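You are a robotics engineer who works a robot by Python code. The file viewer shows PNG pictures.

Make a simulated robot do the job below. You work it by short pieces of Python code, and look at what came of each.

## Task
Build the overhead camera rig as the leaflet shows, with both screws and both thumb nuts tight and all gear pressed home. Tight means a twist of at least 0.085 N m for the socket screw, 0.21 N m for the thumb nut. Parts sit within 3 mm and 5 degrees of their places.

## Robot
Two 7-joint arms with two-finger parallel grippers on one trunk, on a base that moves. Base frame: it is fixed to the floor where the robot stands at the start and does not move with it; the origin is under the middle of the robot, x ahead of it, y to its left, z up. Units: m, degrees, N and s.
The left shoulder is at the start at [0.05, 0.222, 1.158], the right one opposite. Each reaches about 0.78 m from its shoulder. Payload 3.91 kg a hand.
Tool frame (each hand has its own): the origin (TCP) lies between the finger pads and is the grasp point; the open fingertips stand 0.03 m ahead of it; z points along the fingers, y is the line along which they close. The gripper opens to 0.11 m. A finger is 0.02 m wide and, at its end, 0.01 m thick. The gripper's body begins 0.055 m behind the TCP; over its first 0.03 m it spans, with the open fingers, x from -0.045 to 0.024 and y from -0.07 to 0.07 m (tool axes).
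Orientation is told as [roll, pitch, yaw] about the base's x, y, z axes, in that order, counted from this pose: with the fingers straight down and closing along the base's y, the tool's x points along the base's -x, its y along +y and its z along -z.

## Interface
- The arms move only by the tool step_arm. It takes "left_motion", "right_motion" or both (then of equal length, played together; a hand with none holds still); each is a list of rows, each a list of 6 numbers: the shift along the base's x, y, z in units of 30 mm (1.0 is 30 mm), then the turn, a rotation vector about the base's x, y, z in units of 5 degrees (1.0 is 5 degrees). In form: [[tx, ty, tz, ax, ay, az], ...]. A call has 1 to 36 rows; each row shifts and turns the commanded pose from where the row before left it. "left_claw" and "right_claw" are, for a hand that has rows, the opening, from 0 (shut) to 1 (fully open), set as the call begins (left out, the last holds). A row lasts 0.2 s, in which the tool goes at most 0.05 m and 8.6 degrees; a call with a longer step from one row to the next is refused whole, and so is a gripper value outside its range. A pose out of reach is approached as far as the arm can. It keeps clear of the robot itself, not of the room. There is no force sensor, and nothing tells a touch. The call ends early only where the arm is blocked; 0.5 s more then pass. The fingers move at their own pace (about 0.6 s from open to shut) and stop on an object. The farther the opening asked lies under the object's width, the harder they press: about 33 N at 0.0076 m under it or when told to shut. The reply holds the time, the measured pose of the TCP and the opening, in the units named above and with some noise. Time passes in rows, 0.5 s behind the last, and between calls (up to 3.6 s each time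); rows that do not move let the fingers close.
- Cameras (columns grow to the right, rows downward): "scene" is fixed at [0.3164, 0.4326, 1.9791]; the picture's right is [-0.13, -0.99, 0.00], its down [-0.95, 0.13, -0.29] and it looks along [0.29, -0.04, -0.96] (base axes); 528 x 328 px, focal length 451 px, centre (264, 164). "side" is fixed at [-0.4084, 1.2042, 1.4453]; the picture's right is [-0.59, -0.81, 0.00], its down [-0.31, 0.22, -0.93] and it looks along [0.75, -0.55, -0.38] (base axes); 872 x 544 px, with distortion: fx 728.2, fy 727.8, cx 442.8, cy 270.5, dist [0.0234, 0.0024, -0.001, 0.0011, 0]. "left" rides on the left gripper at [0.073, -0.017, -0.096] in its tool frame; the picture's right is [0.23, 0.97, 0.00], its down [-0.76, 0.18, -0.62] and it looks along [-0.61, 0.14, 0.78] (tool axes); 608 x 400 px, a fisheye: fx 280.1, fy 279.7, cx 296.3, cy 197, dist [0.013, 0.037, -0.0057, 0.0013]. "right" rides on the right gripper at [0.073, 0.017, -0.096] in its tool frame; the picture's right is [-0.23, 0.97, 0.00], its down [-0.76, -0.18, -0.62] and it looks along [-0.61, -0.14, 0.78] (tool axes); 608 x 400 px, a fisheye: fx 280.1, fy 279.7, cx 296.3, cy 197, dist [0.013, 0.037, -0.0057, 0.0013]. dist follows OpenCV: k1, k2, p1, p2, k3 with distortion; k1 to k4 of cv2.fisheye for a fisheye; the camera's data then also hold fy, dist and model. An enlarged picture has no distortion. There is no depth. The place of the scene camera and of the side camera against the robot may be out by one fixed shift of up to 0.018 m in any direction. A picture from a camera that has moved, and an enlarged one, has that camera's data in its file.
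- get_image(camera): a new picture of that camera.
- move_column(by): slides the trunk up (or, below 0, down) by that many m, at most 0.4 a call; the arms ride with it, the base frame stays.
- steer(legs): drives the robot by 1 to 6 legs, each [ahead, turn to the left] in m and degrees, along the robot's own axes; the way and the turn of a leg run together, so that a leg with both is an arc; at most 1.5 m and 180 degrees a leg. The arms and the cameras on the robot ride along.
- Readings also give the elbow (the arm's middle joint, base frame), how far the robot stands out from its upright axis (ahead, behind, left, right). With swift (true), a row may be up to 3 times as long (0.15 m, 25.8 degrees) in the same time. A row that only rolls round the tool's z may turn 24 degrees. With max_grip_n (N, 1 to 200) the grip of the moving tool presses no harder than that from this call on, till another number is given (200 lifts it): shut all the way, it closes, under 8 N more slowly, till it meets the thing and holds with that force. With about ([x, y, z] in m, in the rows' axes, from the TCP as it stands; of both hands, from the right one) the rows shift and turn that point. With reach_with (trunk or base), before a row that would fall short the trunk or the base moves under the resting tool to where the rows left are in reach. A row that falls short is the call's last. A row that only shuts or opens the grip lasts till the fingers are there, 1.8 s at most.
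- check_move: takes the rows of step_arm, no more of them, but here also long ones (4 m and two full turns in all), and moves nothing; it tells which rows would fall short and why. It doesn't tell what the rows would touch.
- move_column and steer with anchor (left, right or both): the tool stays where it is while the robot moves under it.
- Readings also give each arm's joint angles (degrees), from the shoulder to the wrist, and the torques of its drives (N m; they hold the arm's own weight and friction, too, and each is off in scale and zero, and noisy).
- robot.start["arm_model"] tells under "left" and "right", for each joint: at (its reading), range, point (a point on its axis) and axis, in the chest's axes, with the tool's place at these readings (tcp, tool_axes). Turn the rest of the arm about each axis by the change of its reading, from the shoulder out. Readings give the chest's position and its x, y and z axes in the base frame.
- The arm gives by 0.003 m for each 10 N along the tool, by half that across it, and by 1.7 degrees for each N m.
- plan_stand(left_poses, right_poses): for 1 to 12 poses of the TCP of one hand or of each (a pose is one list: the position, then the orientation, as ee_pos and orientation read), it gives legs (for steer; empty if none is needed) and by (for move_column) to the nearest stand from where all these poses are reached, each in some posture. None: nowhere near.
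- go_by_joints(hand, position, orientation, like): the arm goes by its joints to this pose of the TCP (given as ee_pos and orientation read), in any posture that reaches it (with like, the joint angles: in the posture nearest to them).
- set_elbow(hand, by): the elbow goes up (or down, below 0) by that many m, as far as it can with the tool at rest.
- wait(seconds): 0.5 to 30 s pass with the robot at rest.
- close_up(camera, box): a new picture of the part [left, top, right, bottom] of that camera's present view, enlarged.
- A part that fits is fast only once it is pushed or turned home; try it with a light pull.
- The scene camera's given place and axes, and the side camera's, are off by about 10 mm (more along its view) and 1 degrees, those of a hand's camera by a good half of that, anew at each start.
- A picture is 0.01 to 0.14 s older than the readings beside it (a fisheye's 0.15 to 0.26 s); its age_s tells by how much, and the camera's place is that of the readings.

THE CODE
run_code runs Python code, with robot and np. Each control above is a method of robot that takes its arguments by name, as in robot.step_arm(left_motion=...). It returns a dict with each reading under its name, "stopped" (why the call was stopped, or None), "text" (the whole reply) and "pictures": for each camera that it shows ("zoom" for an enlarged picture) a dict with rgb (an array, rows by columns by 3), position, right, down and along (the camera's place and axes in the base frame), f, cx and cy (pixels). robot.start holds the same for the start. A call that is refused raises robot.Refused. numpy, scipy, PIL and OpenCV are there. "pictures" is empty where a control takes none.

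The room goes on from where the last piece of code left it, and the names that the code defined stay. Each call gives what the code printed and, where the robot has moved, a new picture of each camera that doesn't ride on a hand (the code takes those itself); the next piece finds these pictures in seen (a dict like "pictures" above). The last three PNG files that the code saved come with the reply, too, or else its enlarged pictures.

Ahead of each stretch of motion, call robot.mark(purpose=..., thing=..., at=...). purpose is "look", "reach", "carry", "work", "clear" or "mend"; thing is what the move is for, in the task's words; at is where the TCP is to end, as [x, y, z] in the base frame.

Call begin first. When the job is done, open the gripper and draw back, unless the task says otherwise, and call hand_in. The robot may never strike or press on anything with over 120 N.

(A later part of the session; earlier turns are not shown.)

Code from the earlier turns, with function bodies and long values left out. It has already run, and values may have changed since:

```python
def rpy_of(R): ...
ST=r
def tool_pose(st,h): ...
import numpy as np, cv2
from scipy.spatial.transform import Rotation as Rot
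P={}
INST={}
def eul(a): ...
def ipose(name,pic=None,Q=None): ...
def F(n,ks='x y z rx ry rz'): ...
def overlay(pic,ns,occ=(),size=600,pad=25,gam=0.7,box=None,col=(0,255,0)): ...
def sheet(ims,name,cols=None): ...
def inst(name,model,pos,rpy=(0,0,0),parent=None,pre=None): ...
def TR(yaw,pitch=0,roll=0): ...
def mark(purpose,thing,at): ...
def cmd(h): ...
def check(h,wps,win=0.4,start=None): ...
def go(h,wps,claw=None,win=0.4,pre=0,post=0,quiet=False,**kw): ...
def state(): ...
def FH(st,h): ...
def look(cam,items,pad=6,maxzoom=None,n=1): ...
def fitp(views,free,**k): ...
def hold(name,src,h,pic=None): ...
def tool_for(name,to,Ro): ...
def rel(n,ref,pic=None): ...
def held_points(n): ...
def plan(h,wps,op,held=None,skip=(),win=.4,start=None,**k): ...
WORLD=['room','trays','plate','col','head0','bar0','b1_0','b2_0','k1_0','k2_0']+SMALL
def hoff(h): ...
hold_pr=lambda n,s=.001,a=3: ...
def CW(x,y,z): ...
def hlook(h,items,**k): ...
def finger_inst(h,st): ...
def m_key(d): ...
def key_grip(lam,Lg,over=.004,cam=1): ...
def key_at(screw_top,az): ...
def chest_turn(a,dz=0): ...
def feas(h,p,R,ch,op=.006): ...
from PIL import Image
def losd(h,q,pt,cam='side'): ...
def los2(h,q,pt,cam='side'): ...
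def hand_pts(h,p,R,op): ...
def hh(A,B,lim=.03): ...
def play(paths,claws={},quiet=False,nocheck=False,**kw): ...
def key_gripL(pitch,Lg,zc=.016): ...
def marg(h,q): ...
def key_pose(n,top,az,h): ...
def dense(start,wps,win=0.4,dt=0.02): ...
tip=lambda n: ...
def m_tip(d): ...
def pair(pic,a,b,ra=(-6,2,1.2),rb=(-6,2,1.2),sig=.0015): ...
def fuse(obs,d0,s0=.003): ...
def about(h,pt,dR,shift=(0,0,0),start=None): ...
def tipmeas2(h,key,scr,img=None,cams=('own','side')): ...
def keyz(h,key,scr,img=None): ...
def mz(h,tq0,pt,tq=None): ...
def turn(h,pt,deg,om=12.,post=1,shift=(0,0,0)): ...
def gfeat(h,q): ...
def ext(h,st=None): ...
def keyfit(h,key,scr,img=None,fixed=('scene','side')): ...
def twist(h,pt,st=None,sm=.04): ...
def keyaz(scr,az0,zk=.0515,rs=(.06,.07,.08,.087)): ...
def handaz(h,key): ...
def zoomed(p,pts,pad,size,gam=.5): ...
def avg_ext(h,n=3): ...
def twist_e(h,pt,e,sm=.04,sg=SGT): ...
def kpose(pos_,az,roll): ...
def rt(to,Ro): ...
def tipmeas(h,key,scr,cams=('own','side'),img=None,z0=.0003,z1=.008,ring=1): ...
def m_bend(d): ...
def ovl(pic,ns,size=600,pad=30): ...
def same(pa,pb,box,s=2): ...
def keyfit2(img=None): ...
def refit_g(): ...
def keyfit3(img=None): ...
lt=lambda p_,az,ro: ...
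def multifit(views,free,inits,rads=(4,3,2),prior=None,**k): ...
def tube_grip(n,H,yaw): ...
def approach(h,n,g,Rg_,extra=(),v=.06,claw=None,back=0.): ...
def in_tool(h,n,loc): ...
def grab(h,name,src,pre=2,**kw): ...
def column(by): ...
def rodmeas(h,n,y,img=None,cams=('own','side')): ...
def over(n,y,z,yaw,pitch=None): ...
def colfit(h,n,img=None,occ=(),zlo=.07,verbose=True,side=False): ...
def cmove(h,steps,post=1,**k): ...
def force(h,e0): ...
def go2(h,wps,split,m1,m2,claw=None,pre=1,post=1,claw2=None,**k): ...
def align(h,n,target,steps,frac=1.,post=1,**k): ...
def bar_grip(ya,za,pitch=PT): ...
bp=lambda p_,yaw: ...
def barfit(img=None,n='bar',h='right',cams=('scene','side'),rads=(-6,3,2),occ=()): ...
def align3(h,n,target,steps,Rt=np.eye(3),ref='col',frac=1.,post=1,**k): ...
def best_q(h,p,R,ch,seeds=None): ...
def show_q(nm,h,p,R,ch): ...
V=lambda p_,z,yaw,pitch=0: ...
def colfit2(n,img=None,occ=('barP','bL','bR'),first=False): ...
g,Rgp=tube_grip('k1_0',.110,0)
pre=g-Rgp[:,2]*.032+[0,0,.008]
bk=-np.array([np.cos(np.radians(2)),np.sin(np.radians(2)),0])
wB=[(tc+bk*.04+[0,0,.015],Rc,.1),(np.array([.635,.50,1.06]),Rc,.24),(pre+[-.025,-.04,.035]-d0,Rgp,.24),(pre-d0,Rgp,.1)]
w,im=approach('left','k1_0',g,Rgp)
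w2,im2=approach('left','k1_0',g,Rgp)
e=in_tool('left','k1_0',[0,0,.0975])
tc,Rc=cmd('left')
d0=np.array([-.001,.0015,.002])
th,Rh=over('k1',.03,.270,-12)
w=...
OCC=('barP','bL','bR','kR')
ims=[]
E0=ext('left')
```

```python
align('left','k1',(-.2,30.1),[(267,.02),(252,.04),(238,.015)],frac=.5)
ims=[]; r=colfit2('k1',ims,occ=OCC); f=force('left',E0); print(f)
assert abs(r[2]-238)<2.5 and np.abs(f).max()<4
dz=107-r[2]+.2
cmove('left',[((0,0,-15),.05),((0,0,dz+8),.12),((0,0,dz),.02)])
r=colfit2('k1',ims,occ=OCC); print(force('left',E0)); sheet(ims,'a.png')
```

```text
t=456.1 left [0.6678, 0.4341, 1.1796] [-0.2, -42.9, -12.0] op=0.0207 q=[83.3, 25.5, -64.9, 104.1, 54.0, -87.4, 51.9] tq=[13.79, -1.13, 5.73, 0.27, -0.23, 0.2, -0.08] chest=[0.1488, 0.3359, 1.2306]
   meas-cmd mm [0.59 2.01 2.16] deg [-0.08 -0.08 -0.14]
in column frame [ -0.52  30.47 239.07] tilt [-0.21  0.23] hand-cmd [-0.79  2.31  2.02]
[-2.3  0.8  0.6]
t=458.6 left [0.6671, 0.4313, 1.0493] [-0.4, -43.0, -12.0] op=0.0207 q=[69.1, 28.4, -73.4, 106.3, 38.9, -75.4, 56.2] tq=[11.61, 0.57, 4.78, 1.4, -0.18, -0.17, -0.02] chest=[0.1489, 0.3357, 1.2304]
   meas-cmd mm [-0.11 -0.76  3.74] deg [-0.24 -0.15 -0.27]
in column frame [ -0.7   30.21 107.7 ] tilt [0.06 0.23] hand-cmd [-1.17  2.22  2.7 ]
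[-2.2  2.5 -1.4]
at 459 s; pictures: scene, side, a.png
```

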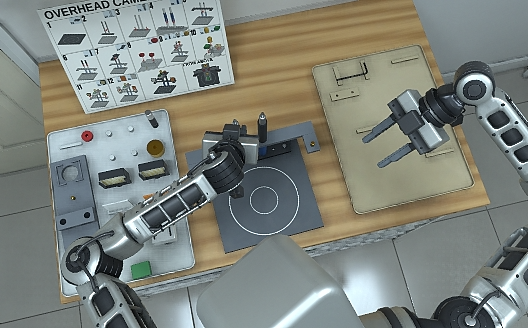

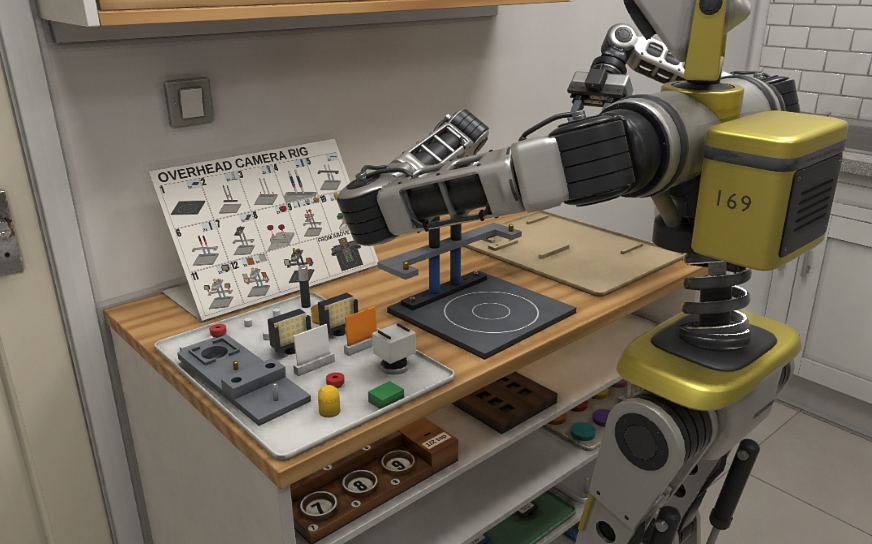

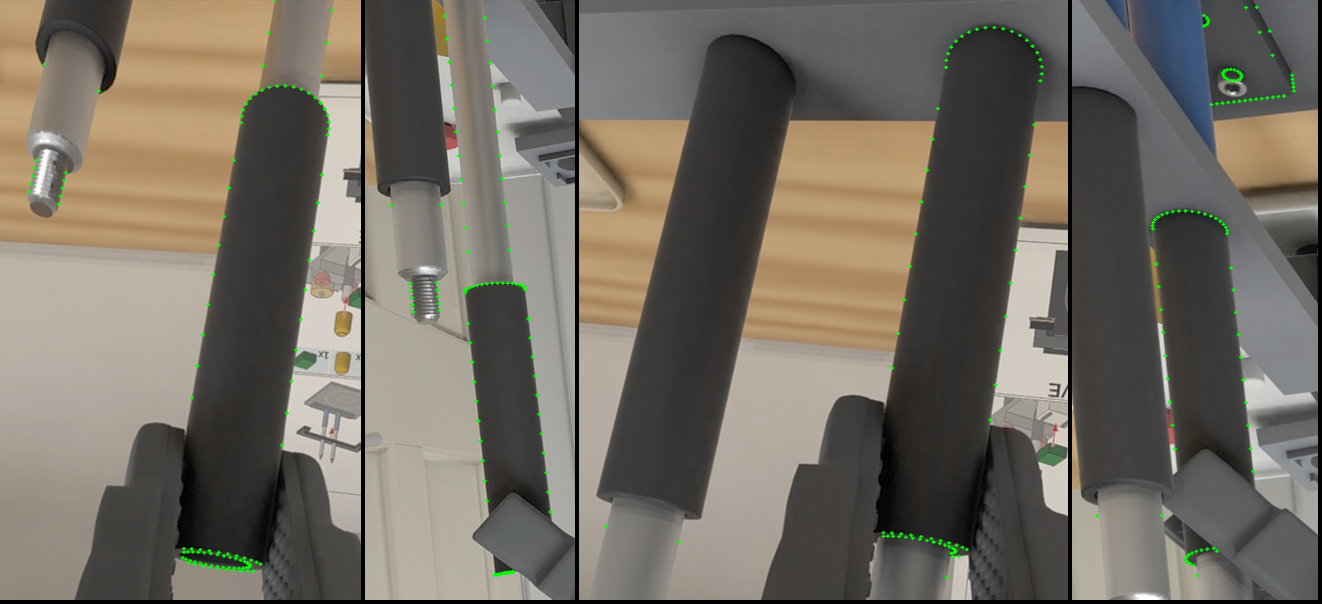

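```python
inst('kL','black',(0,.03,.107),parent='col'); WORLD.append('kL'); OCC=('barP','bL','bR','kR','kL')
thd,Rhd=ipose('head0'); Rhg=TR(-90); thg=np.array([0,0,.0138+.03]); gh,Rgh=thd+Rhd@thg,Rhd@Rhg; print(gh,rpy_of(Rgh))
tc,Rc=cmd('left'); bk=-np.array([np.cos(np.radians(-12)),np.sin(np.radians(-12)),0]); d0=np.array([-.001,.002,.001])
pre=gh-Rgh[:,2]*.04
wB=[(tc+bk*.04+[0,0,.015],Rc,.1),(np.array([.60,.62,1.05]),TR(25,25),.2,41),(pre+[0,-.03,.04]-d0,Rgh,.2,41),(pre-d0,Rgh,.1)]
q=plan('left',wB+[(gh,Rgh,.1)],.048); check('left',wB+[(gh,Rgh,.1)])
Image.new('RGB',(8,8)).save('a.png')
```

```text
[0.5651 0.8575 0.8703] [-2.8582  0.1445 98.6719]
24 rows; ik err 0.0000; q min [ 47.  29. -74.  66.  39. -96.  57.] max [ 69.  64. -54. 118.  73. -76. 103.] end [ 47.  59. -56.  66.  72. -76.  95.] elbow [0.276 0.821 1.124]
   near: finger-head0 1.8@23, finger-kR 10.9@0, finger-kL 11.5@0, finger-col 14.3@0, finger-trays 16.2@23, finger-room 22.0@23
24 rows; every row is in reach
    0 [ 69.  29. -74. 107.  39. -76.  57.] err 0.0000 elbow [0.412 0.716 1.138]
    4 [ 68.  38. -70. 118.  44. -87.  66.] err 0.0000 elbow [0.383 0.757 1.147]
    8 [ 66.  51. -63. 113.  56. -96.  76.] err 0.0000 elbow [0.335 0.802 1.158]
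    12 [ 59.  59. -59. 104.  62. -92.  91.] err 0.0000 elbow [0.294 0.824 1.154]
    16 [ 53.  63. -55.  88.  71. -87. 102.] err 0.0000 elbow [0.269 0.834 1.152]
    20 [ 49.  62. -55.  72.  73. -80.  98.] err 0.0000 elbow [0.27  0.829 1.138]
    23 [ 47.  59. -56.  66.  72. -76.  95.] err 0.0000 elbow [0.276 0.821 1.124]
at 459 s; pictures: scene, side, a.png
```

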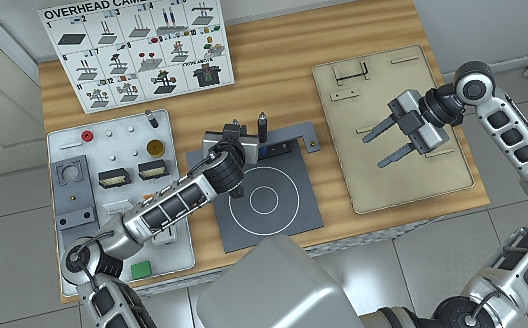

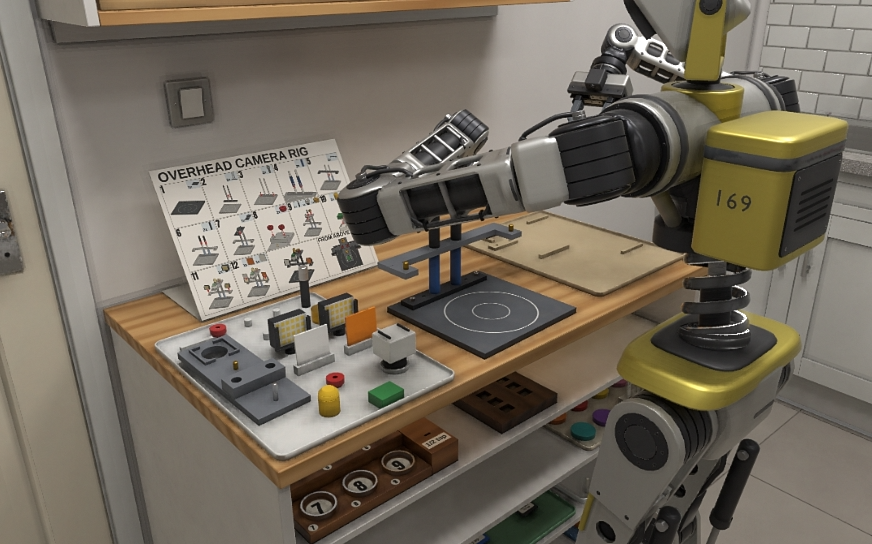

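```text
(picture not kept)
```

```python
mark('clear','black tube',wB[0][0]); go('left',wB[:1],claw=.036,pre=1,quiet=True)
mark('reach','head plate',gh); go('left',wB[1:],claw=.048,post=2)
w,im=approach('left','head0',gh,Rgh); print((w[0]-cmd('left')[0])@Rgh*1000)
pd_=look('side',['head0'],n=2); fn=finger_inst('left',state()); pd_['nogrip']=True
sheet([im,overlay(pd_,['head0',fn],size=800)],'a.png')
```

```text
t=464.8 left [0.5644, 0.8547, 0.9114] [-2.9, 0.1, 98.8] op=0.0478 q=[49.7, 61.5, -54.2, 71.5, 72.9, -80.6, 97.4] tq=[9.87, 6.17, 4.89, 1.37, -0.02, 0.16, -0.01] chest=[0.1484, 0.3355, 1.2324]
   meas-cmd mm [ 0.33 -0.59  2.13] deg [ 0.05 -0.03  0.13]
hand-cmd [1.5  0.81 2.14]
[-1.5524  2.3427 41.0224]
at 465 s; pictures: scene, side, a.png
```

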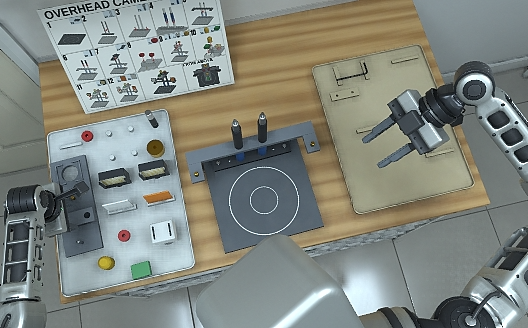

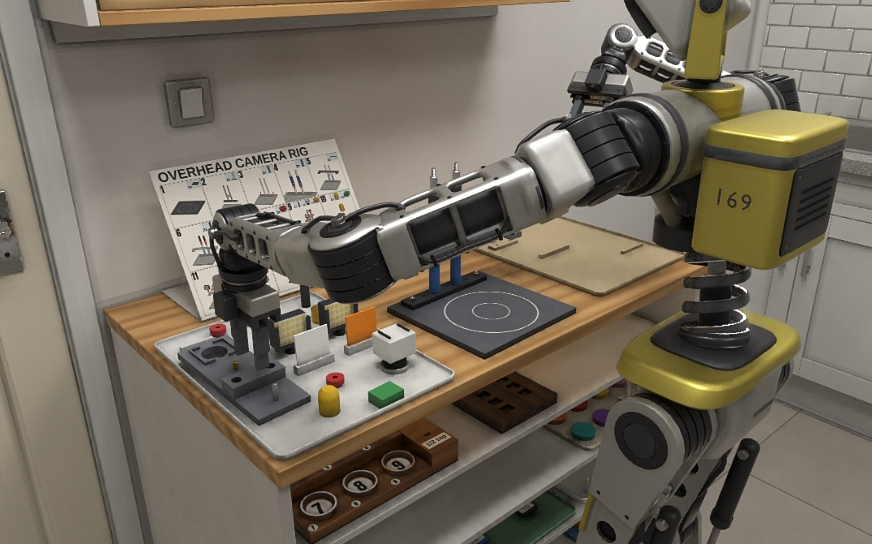

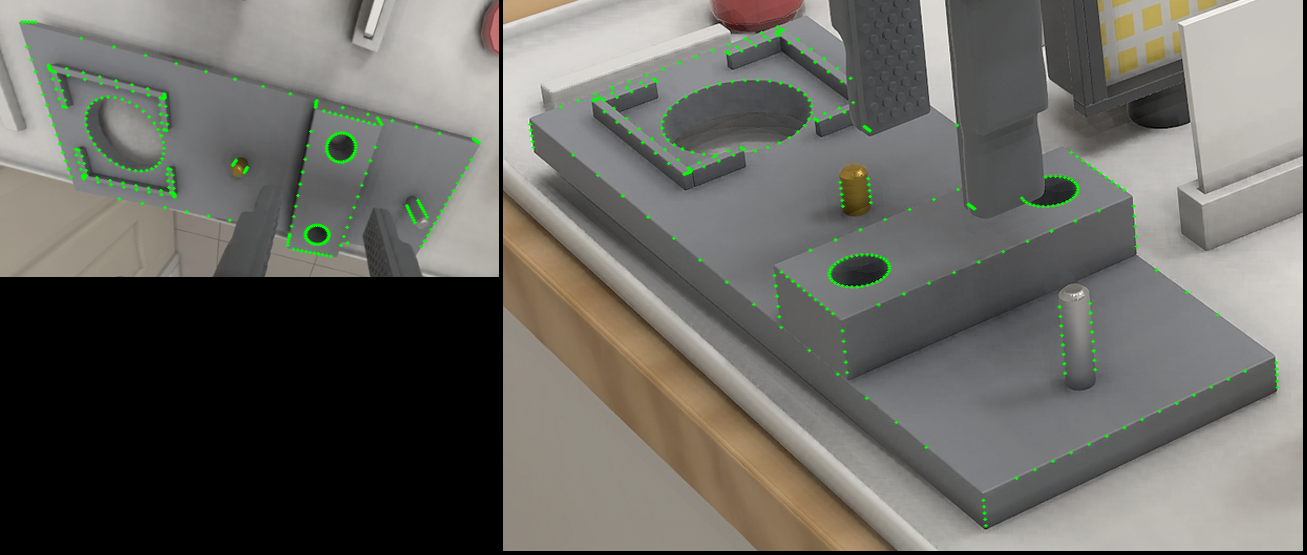

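```python
go('left',[(w[0]-Rgh[:,2]*.022,w[1],.08),w],post=1)
w2,im=approach('left','head0',gh,Rgh); e=(w2[0]-cmd('left')[0])@Rgh*1000; print(e)
pd_=look('side',['head0'],n=2); fn=finger_inst('left',state()); pd_['nogrip']=True
sheet([im,overlay(pd_,['head0',fn],size=800)],'a.png')
```

```text
t=466.4 left [0.5657, 0.8583, 0.8706] [-2.9, 0.1, 98.8] op=0.0478 q=[47.8, 58.5, -57.0, 66.0, 72.6, -74.7, 95.3] tq=[10.21, 5.95, 4.95, 1.03, 0.08, 0.08, -0.09] chest=[0.1475, 0.3376, 1.2347]
   meas-cmd mm [2.14 1.62 2.42] deg [ 0.13 -0.09  0.16]
hand-cmd [2.58 0.89 2.67]
[-0.0915  1.1107  0.4779]
at 466 s; pictures: scene, side, a.png
```

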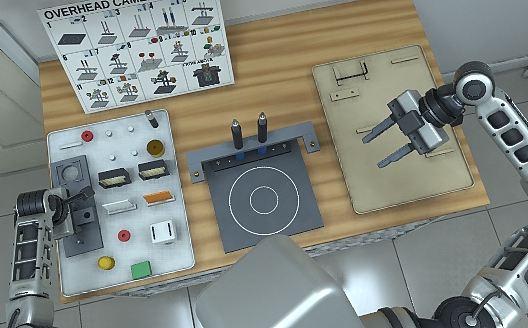

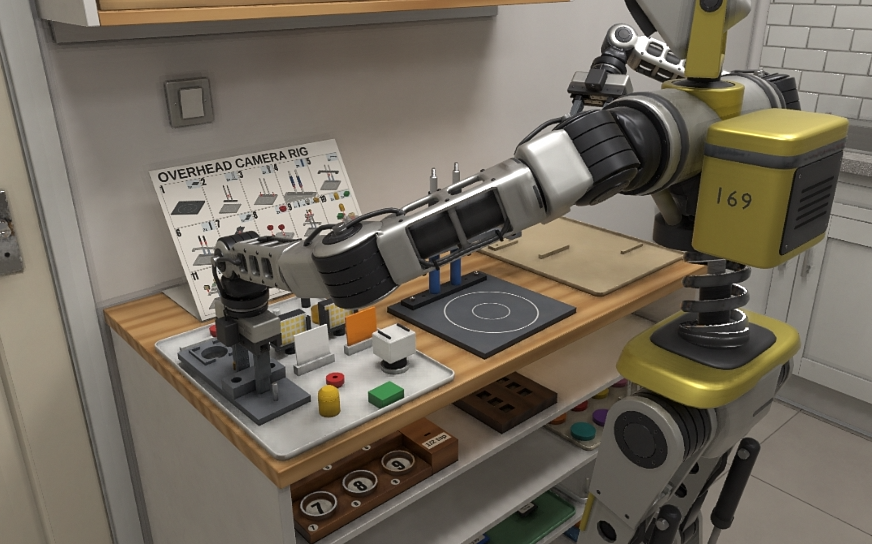

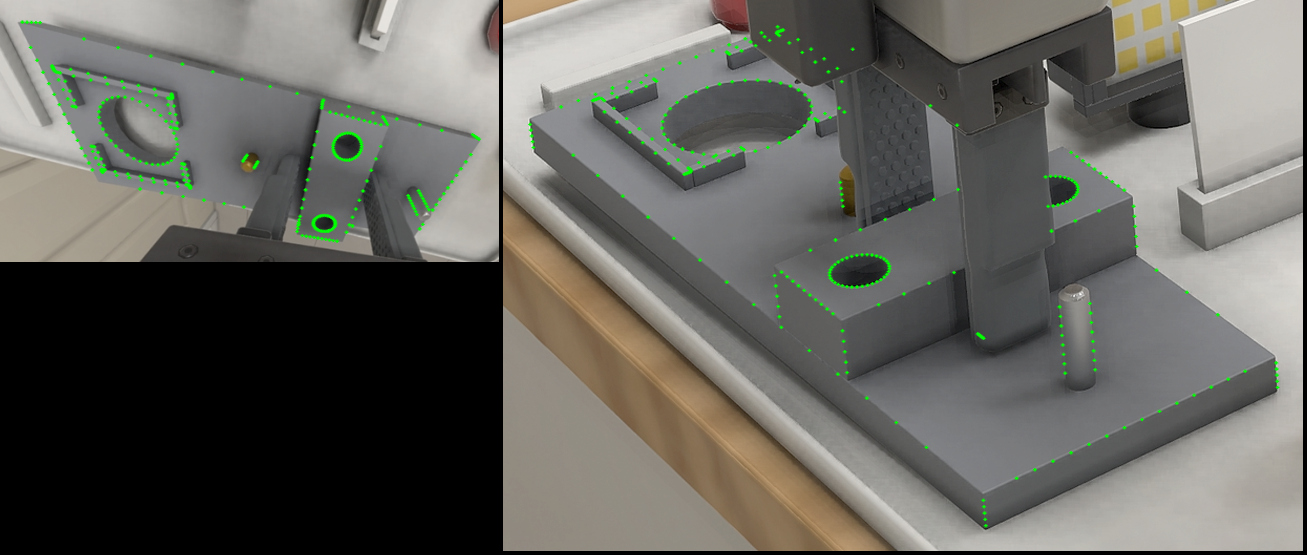

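```python
hold('head','head0','left'); P['head.y']-=.001; P['head.z']-=.001
tc,Rc=cmd('left'); play({'left':[(tc+Rc@[0,.001,0],Rc)]*3},{'left':0.}); WORLD.remove('head0'); E0=ext('left')
tcol,Rcol=ipose('col'); mark('carry','head plate',tool_for('head',CW(0,0,.217),Rcol)[0])
tc,Rc=cmd('left'); go('left',[(tc+[0,0,.012],Rc,.03),(tc+[0,0,.045],Rc,.08)],post=2); print(force('left',E0))
S=state(); p=hlook('left',['head'],pad=12,n=2); ps=look('scene',['head'],pad=12,n=2); pd_=look('side',['head'],pad=12,n=2)
fitp([(p,['head'])],F('head'),rads=(-8,4,3),prior=hold_pr('head',.0015,3),verbose=False)
fitp([(p,['head']),(ps,['head']),(pd_,['head'])],F('head')+FH(S,'left'),rads=(-6,3,2),prior=hold_pr('head',.0015,3))
print(np.round(Rot.from_matrix(ipose('head')[1]).as_euler('xyz',degrees=True),2),hoff('left')*1000)
sheet([overlay(p,['head'],size=600),overlay(pd_,['head'],size=800,pad=40)],'a.png')
```

```text
t=467.4 left [0.5624, 0.8571, 0.8701] [-2.9, 0.0, 98.8] op=0.0354 q=[47.6, 58.8, -57.0, 66.4, 72.6, -74.7, 95.6] tq=[10.13, 6.33, 4.68, 1.29, 0.16, 0.07, -0.06] chest=[0.1475, 0.3376, 1.2347]
   meas-cmd mm [-0.17  0.57  1.97] deg [ 0.22 -0.07  0.16]
t=469.3 left [0.5617, 0.857, 0.9155] [-2.7, 0.0, 98.6] op=0.0354 q=[50.3, 62.0, -55.1, 71.9, 73.4, -80.7, 97.5] tq=[11.96, 5.98, 5.9, 1.47, 0.05, 0.21, -0.08] chest=[0.1478, 0.3379, 1.2347]
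   meas-cmd mm [-0.87  0.47  2.37] deg [ 0.19  0.13 -0.04]
[0.7 0.4 2.9]
head.x=0.75(0.08) head.y=0.27(0.05) head.z=43.92(0.11) head.rx=0.04(0.05) head.ry=0.03(0.09) head.rz=-0.02(0.04) h272left.x=1.04(0.13) h272left.y=0.56(0.09) h272left.z=0.25(0.13) h272left.rx=0.00(0.08) h272left.ry=-0.07(0.05) h272left.rz=0.01(0.04)
   left/head n=272/330 mad=0.15 scene/head n=171/199 mad=0.21 side/head n=231/274 mad=0.22
[   0.13    2.69 -171.3 ] [1.3787 0.896  2.4468]
at 469 s; pictures: scene, side, a.png
```

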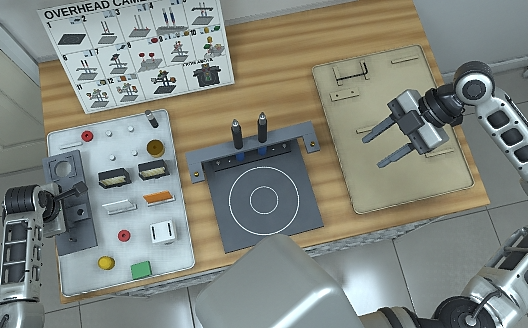

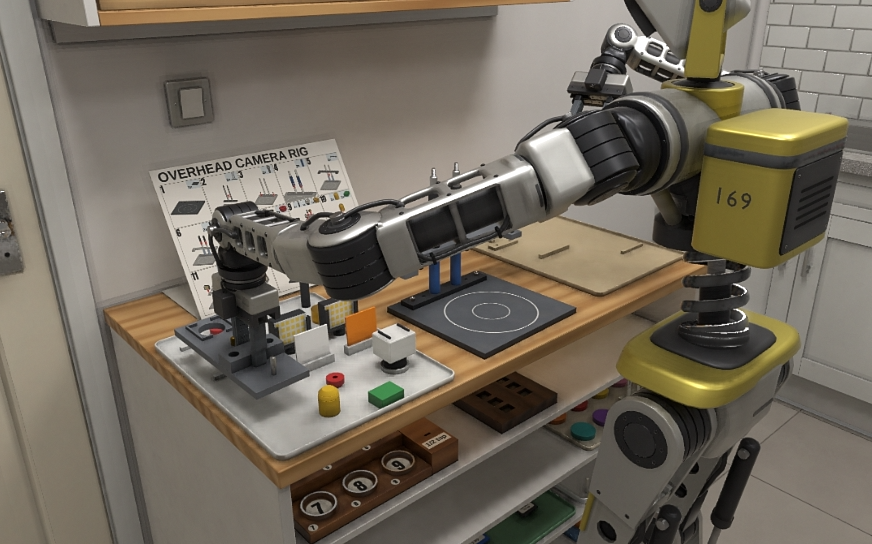

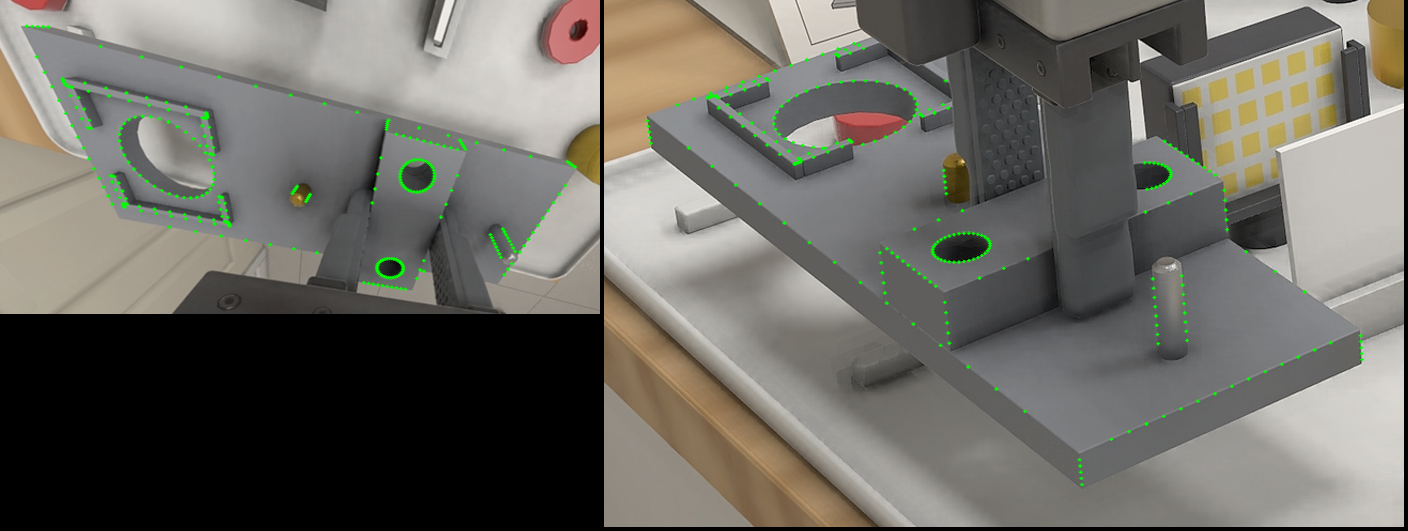

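```python
hp_=lambda p_,yaw:tool_for('head',np.array(p_),eul((0,0,yaw)))
th,Rh=tool_for('head',CW(0,0,.272),Rcol); d0=np.array([-.0005,.001,.001])
w=[hp_([.565,.845,.955],-190)+(.2,41),hp_([.585,.73,1.07],-248)+(.2,41),hp_([.64,.56,1.122],-305)+(.2,41),(th+[0,.015,.016]-d0,Rh,.2,41),(th-d0,Rh,.05)]
plan('left',w,.0354,held='head'); check('left',w)
hp=held_points('head'); A=hand_pts('right',*tool_pose(ST,'right'),.046); print(min(np.linalg.norm((hp[::4,None,:3]@R.T+p)-np.concatenate(list(A.values()))[None,::5,:3],axis=2).min() for p,R in dense(cmd('left'),w)))
Image.new('RGB',(8,8)).save('a.png')
```

```text
27 rows; ik err 0.0001; q min [  51.   -0.  -71.   51.   74. -114.  -39.] max [ 94.  63. -55.  88.  83. -82.  96.] end [  93.   -0.  -71.   51.   80. -107.  -38.] elbow [0.469 0.577 1.257]
   near: held-col 9.0@26
27 rows; every row is in reach
    0 [ 51.  62. -55.  73.  74. -82.  96.] err 0.0000 elbow [0.269 0.833 1.147]
    5 [  65.   61.  -55.   83.   76. -101.   69.] err 0.0000 elbow [0.289 0.833 1.179]
    10 [  76.   53.  -55.   88.   80. -112.   43.] err 0.0000 elbow [0.335 0.812 1.198]
    15 [  86.   36.  -63.   82.   83. -114.   18.] err 0.0000 elbow [0.405 0.751 1.226]
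    20 [  92.   15.  -67.   67.   82. -111.  -16.] err 0.0000 elbow [0.456 0.656 1.25 ]
    25 [  93.   -0.  -71.   51.   80. -107.  -38.] err 0.0000 elbow [0.469 0.578 1.257]
    26 [  93.   -0.  -71.   51.   80. -107.  -38.] err 0.0000 elbow [0.469 0.577 1.257]
0.15555390211310363
at 469 s; pictures: scene, side, a.png
```

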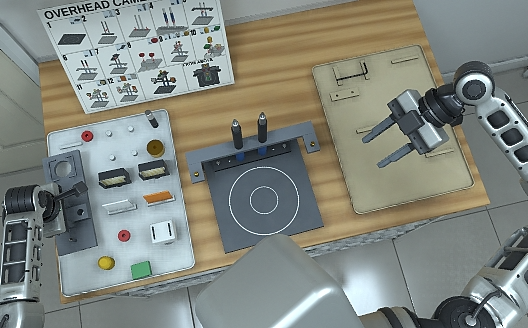

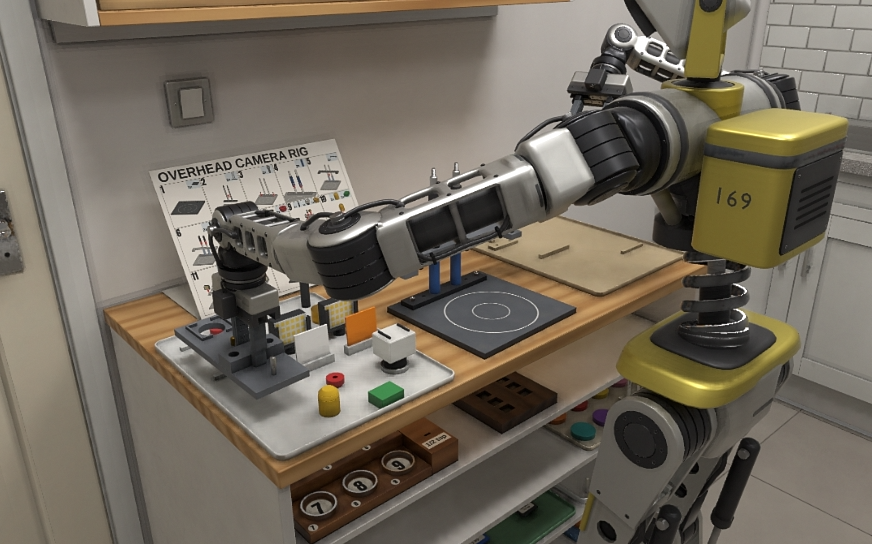

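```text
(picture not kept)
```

```python
import inspect, types
names=[k for k,v in globals().items() if isinstance(v,types.FunctionType)]
r=go('left',w,post=2)
S=state()
ims={c:None for c in ()}
pl_=hlook('left',['head'])
pr_=hlook('right',['head','barP'])
print(type(pl_))
print(rel('head','col'))
```

```text
t=475.2 left [0.6809, 0.401, 1.1465] [0.1, -0.3, -81.4] op=0.0354 q=[99.1, 1.9, -83.0, 52.1, 92.9, -101.0, -36.9] tq=[17.34, 0.07, 4.83, -0.52, 0.14, -0.05, -0.04] chest=[0.1475, 0.3363, 1.2316]
   meas-cmd mm [-2.62  1.14  1.01] deg [-0.12 -0.16  0.34]
<class 'dict'>
(array([ -1.2382,   0.8126, 272.9146]), array([-0.1386, -0.1489,  0.2339]))
at 475 s; pictures: scene, side, 1786_zoom.png, 1787_zoom.png
```

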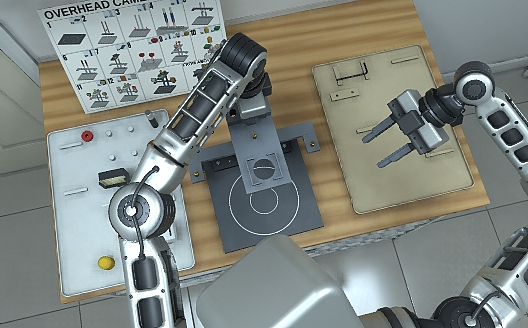

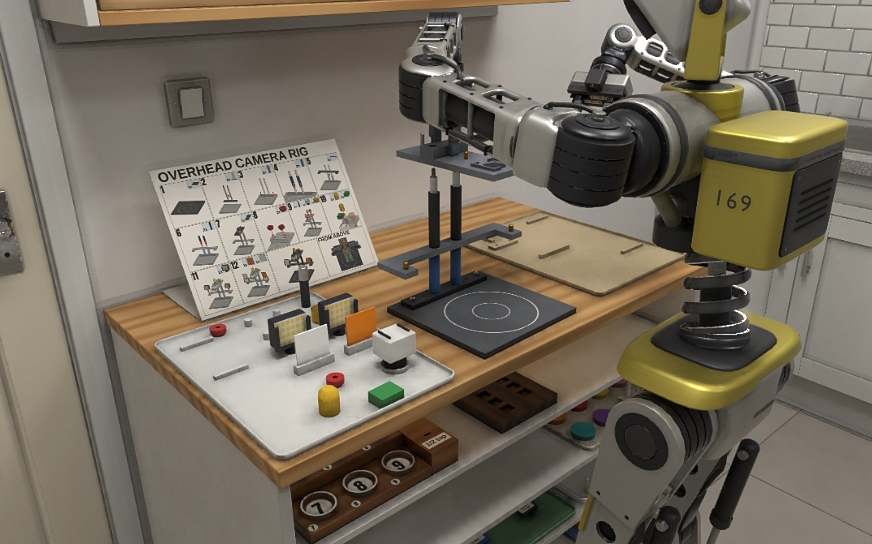

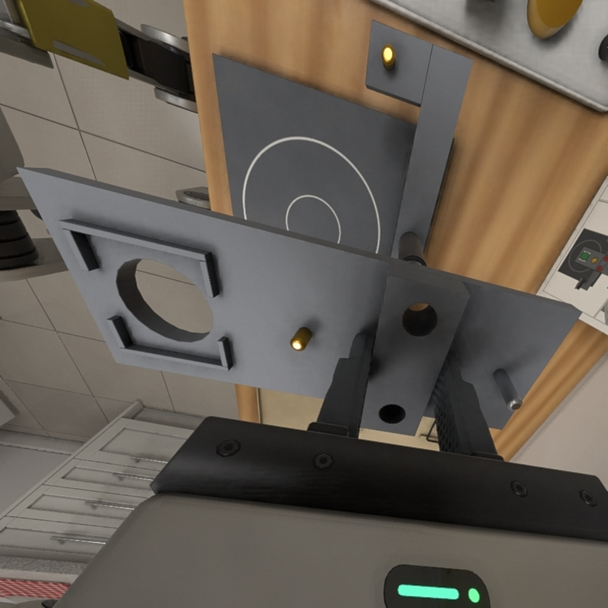

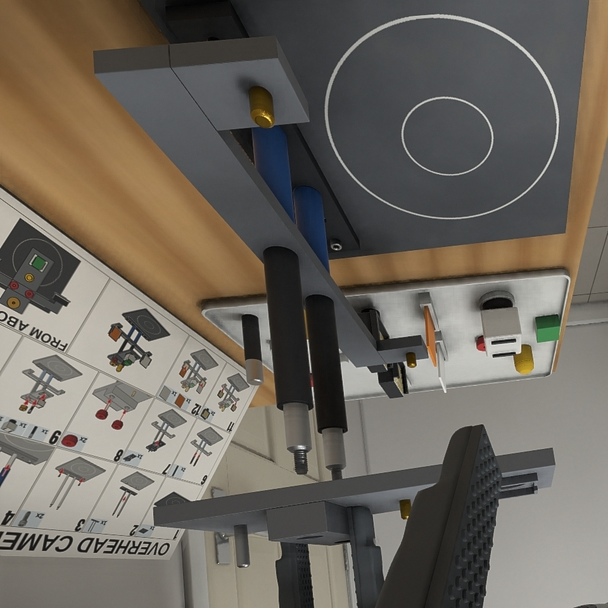

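```python
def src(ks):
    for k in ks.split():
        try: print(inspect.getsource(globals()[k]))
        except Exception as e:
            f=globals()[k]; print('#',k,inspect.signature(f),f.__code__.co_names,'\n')
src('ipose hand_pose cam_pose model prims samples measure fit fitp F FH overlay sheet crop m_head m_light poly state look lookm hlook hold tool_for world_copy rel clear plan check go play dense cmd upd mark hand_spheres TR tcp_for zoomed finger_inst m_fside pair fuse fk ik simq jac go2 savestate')
print(INST.keys()); print(WORLD)
```

```text
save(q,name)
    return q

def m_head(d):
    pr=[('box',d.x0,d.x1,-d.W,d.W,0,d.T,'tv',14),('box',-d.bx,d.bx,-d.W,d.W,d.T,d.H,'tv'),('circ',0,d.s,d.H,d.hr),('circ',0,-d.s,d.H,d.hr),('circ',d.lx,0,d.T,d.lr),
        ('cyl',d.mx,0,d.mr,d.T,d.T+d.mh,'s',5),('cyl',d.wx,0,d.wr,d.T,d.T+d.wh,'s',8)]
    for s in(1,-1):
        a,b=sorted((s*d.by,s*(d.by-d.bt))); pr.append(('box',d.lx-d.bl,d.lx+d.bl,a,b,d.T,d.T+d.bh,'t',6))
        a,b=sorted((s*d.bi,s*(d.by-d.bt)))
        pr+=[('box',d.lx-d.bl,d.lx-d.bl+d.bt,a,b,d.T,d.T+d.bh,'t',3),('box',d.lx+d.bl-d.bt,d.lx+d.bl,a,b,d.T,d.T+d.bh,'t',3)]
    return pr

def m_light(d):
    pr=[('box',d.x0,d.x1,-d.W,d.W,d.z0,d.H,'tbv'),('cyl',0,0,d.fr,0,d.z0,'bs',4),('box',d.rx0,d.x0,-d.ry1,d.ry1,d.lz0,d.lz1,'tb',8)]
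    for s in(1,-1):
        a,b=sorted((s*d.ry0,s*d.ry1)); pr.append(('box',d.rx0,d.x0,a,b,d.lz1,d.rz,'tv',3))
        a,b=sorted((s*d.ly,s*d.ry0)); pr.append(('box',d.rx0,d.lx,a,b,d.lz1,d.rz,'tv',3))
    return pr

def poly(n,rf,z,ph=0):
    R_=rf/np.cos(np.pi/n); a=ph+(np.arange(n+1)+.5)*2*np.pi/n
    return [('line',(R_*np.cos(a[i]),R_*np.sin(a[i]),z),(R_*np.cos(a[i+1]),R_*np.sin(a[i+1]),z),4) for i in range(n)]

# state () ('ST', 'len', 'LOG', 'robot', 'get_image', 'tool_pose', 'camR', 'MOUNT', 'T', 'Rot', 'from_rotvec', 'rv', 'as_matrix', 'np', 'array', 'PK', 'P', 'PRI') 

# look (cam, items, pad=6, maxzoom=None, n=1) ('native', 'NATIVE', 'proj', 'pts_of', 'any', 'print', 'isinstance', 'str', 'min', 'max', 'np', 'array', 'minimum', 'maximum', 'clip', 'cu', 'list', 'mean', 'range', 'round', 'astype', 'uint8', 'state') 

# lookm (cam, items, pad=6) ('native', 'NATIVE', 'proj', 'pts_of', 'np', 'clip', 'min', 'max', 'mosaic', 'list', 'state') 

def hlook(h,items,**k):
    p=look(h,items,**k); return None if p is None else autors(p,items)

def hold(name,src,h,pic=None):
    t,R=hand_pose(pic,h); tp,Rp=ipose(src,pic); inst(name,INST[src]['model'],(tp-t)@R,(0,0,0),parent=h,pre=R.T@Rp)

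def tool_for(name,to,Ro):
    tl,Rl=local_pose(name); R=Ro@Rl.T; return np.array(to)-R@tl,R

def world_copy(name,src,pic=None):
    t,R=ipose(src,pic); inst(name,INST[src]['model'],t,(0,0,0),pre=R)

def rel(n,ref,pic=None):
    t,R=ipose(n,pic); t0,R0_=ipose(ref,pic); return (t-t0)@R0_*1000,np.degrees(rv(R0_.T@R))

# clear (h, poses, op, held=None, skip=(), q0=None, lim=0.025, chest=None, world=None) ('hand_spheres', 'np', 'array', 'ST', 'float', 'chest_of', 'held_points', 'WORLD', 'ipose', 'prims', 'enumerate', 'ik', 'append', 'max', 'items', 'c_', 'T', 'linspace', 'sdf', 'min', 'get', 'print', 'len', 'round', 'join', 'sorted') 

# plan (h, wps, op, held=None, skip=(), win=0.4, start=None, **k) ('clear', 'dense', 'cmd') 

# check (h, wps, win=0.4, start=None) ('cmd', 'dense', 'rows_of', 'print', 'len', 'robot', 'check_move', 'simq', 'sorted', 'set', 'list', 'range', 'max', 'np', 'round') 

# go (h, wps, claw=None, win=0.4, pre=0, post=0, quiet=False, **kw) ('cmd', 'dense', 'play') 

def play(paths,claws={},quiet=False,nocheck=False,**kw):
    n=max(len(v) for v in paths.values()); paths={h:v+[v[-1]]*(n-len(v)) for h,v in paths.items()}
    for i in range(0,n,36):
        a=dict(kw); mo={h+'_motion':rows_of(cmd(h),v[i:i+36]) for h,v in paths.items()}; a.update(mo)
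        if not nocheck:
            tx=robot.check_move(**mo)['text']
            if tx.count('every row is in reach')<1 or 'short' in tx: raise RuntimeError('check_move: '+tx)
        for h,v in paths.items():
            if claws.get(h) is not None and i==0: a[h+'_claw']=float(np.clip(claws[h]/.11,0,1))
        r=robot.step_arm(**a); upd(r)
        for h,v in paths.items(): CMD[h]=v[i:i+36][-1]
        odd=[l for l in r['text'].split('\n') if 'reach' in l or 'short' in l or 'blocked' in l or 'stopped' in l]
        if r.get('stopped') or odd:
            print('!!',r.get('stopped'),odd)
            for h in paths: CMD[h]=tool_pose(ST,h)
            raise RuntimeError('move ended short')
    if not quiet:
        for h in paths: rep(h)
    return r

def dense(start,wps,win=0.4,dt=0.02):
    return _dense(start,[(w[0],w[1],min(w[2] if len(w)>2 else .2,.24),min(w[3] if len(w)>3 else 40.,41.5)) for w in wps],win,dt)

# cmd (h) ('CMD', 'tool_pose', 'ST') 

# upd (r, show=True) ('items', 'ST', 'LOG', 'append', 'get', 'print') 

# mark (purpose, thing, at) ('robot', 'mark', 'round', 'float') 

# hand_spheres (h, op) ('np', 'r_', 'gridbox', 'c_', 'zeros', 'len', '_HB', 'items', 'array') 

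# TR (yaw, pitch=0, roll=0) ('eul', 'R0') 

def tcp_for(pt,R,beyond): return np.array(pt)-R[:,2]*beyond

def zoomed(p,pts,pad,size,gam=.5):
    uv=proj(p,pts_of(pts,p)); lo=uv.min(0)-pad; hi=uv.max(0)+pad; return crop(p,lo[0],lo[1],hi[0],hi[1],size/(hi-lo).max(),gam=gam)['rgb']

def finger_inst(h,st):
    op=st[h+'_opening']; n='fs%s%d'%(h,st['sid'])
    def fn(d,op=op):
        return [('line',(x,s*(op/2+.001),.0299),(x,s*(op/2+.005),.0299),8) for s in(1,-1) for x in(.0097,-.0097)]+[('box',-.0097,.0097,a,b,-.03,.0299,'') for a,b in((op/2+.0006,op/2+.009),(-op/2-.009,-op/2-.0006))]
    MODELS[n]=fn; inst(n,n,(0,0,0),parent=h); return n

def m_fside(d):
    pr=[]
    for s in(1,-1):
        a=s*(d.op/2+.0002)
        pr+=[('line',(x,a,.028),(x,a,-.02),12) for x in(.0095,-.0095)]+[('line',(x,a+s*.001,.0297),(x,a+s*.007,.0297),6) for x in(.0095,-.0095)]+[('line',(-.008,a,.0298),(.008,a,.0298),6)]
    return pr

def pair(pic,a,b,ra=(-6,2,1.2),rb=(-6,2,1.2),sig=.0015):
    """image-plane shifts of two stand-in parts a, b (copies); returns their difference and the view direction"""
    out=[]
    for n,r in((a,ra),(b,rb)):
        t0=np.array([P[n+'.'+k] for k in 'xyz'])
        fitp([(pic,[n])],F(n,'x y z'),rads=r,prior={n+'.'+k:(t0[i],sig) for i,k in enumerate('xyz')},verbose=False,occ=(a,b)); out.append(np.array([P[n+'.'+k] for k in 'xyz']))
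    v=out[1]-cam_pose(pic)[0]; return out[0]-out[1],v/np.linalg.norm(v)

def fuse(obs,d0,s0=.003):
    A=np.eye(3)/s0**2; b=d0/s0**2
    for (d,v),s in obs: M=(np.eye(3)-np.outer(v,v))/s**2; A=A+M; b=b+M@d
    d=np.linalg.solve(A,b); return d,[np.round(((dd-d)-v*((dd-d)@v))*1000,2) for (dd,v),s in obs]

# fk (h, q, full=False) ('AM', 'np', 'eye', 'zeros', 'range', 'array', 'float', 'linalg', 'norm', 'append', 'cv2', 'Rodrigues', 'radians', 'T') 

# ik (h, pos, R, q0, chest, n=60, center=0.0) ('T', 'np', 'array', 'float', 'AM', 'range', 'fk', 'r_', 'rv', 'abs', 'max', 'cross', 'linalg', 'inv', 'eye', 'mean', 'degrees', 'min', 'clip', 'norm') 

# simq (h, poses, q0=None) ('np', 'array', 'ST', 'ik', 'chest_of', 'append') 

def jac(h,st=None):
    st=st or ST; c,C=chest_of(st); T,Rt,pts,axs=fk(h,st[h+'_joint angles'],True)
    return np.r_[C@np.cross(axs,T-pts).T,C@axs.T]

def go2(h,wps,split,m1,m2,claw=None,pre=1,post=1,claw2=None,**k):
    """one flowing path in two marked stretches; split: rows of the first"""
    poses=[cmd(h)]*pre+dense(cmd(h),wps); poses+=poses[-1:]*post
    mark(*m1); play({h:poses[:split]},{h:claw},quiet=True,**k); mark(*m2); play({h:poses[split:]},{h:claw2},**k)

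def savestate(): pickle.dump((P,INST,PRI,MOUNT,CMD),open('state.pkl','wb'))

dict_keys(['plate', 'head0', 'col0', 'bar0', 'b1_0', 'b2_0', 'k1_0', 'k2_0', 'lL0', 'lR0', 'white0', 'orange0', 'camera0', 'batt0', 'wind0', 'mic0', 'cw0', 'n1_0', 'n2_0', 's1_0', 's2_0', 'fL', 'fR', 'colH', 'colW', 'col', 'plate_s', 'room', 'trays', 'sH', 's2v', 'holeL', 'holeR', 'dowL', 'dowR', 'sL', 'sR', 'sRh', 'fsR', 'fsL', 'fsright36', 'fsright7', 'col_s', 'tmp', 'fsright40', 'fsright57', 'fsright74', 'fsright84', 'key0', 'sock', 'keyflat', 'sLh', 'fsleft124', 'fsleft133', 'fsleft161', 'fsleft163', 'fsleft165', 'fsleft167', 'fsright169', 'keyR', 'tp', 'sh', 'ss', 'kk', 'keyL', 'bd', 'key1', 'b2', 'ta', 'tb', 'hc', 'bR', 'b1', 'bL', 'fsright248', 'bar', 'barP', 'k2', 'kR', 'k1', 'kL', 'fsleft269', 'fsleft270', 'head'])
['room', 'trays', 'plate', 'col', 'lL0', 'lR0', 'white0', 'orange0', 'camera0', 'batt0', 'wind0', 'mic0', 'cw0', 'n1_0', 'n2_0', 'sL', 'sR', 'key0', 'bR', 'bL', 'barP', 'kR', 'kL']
at 475 s; pictures: none, as the robot has not moved
```

```python
print({k:round(v*1000,1) for k,v in P.items() if k.startswith(INST['head']['model']+'.') or k.startswith(INST['col']['model']+'.')})
print(INST['head'],INST['col'])
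ims=[]
colfit2('head',ims,occ=OCC,first=True)
sheet(ims,'a.png')
```

```text
{'col.x': np.float64(683.1), 'col.y': np.float64(401.5), 'col.z': np.float64(830.6), 'col.rx': np.float64(-210.2), 'col.ry': np.float64(1232.6), 'col.rz': np.float64(352.4), 'head.x': np.float64(0.7), 'head.y': np.float64(0.3), 'head.z': np.float64(43.9), 'head.rx': np.float64(43.3), 'head.ry': np.float64(28.0), 'head.rz': np.float64(-19.5)}
{'model': 'head', 'parent': 'left', 'pre': array([[ 0.    ,  1.    , -0.0021],
       [ 1.    , -0.    , -0.0013],
       [-0.0013, -0.0021, -1.    ]])} {'model': 'col', 'parent': None, 'pre': array([[ 0.9902, -0.1379, -0.0214],
       [ 0.1379,  0.9904, -0.0034],
       [ 0.0217,  0.0005,  0.9998]])}
in column frame [ -2.39  -1.33 273.85] tilt [-0.09  0.23] hand-cmd [-2.64 -0.48  2.7 ]
at 475 s; pictures: a.png
```

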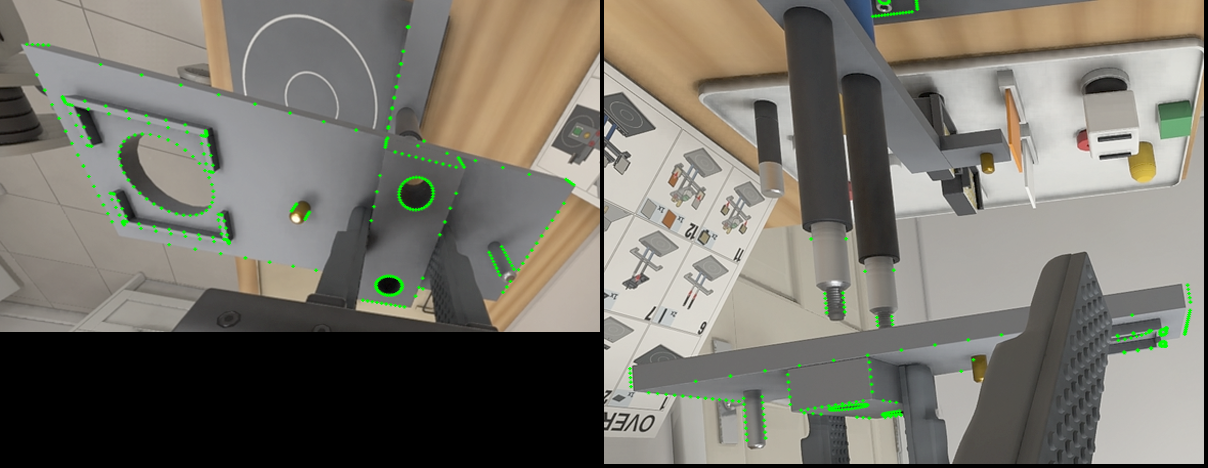

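```python
print({k:round(float(v)*1000,1) for k,v in P.items() if 'head' in k and k.split('.')[0] not in INST})
print({k:round(float(v)*1000,1) for k,v in P.items() if 'col' in k and k.split('.')[0] not in INST})
print(rel('head','col'))
e_free=ext('left'); print(np.round(e_free,2))
align3('left','head',(0,0),[(268,.02),(252,.03)],post=2)
print(force('left',e_free))
ims=[]
colfit2('head',ims,occ=OCC); print(rel('head','col'))
sheet(ims,'a.png')
```

```text
{'head:x0': -165.0, 'head:x1': 85.0, 'head:W': 45.9, 'head:T': 12.0, 'head:bx': 17.9, 'head:H': 32.0, 'head:s': 30.0, 'head:hr': 7.9, 'head:lx': -125.0, 'head:lr': 21.5, 'head:mx': -56.0, 'head:mr': 3.9, 'head:mh': 12.0, 'head:wx': 60.0, 'head:wr': 4.0, 'head:wh': 29.0, 'head:by': 31.8, 'head:bt': 3.0, 'head:bl': 27.6, 'head:bi': 12.0, 'head:bh': 6.0}
{'col:w': 18.0, 'col:l': 105.0, 'col:T': 10.0, 'col:s': 30.0, 'col:r': 7.5, 'col:H': 248.0, 'col:sr': 3.8, 'col:SH': 264.0, 'col:hr': 3.2, 'col:py': 60.0, 'col:hy': 90.0}
(array([ -2.3895,  -1.3264, 273.846 ]), array([-0.227, -0.093,  0.299]))
[ 1.43 -0.47  0.69 -0.1   0.35 -0.27  0.03]
t=477.1 left [0.6856, 0.4033, 1.1254] [-0.2, -0.2, -81.9] op=0.0354 q=[97.2, 2.0, -85.0, 51.9, 92.8, -98.6, -38.1] tq=[17.42, 0.29, 4.93, -0.47, 0.04, -0.09, -0.06] chest=[0.1485, 0.3352, 1.2342]
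   meas-cmd mm [-0.19  1.95  1.76] deg [-0.28  0.03  0.14]
[0.1 0.4 0.2]
in column frame [  3.18   3.07 252.57] tilt [0.21 0.04] hand-cmd [0.12 3.1  3.23]
(array([  3.1814,   3.0656, 252.5677]), array([-0.0392,  0.2137, -0.147 ]))
at 477 s; pictures: scene, side, a.png
```

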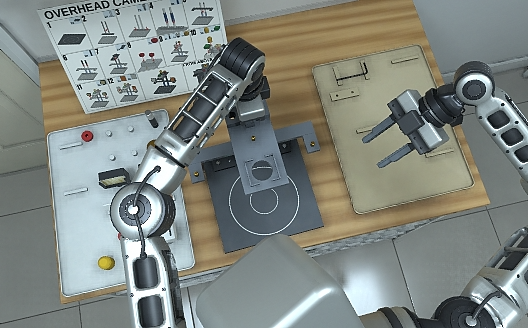

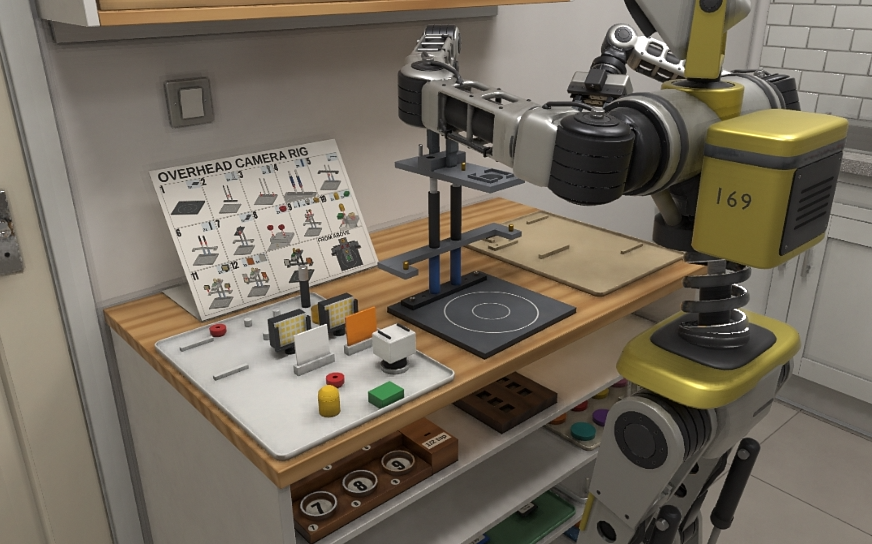

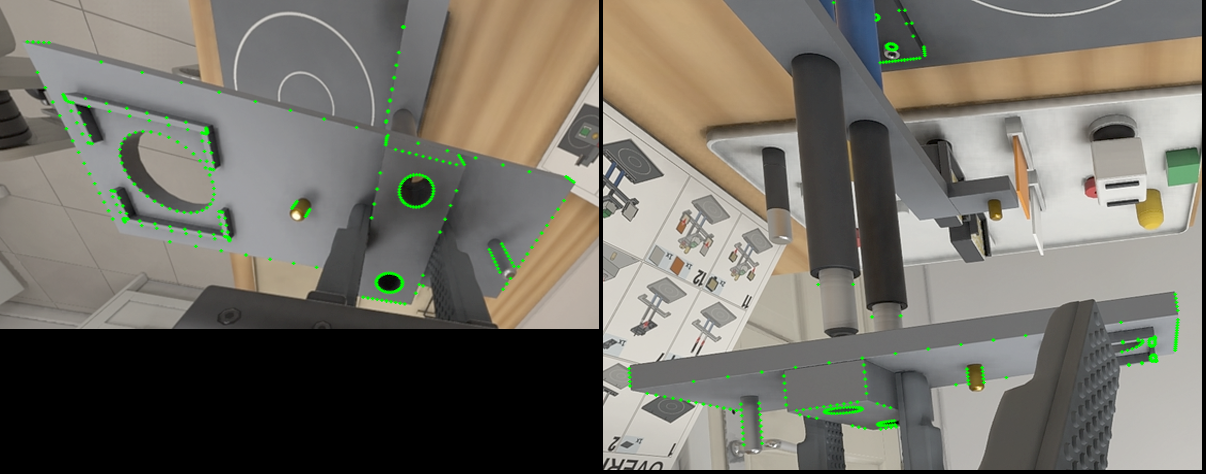

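```python
S=state()
def bigfit(n,h,img=None,obs='right',ws=('col','barP','kR','kL','bR','bL','plate'),cams=('scene','side'),free_n='x y z rx ry',rads=(4,3,2,1.5),own=True,first=True):
    S=state(); views=[]; 
    z=rel(n,'col')[0][2]*1e-3
    for c in cams:
        p=look(c,[n],pad=8,n=2); views.append((p,[n]))
    fr=FH(S,h)+F(n,free_n)
    occ=[x for x in WORLD if x not in('room','trays')]+[n]
    if own:
        p=look(h,[n,'barP'],pad=8,n=2); views.append((p,[n]+list(ws)))
    if obs:
        p=look(obs,[n,'barP'],pad=8,n=2)
        if first: fitp([(p,list(ws))],FH(S,obs),rads=(-6,3,2),occ=occ,verbose=False)
        views.append((p,[n]+list(ws))); fr=fr+FH(S,obs)
    pr=hold_pr(n,.0003,.7); pr.update({k:(P[k],.0015) for k in FH(S,h)[:3]})
    fitp(views,fr,rads=rads,occ=occ,prior=pr,verbose=False)
    r,a=rel(n,'col'); print('in column frame',np.round(r,2),np.round(a,2),'hand-cmd',np.round(hoff(h)*1000,2))
    if img is not None: img+=[overlay(p,ns,size=900,occ=occ) for p,ns in views]
    return views
print([ (k,INST[k]['model']) for k in ('barP','kR','bR','plate')])
ims=[]; vs=bigfit('head','left',ims)
sheet(ims,'a.png',cols=2)
```

```text
[('barP', 'bar'), ('kR', 'black'), ('bR', 'blue'), ('plate', 'plate')]
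in column frame [  3.89   3.42 251.63] [-0.09  0.27 -0.19] hand-cmd [0.85 3.59 2.26]
at 477 s; pictures: a.png
```

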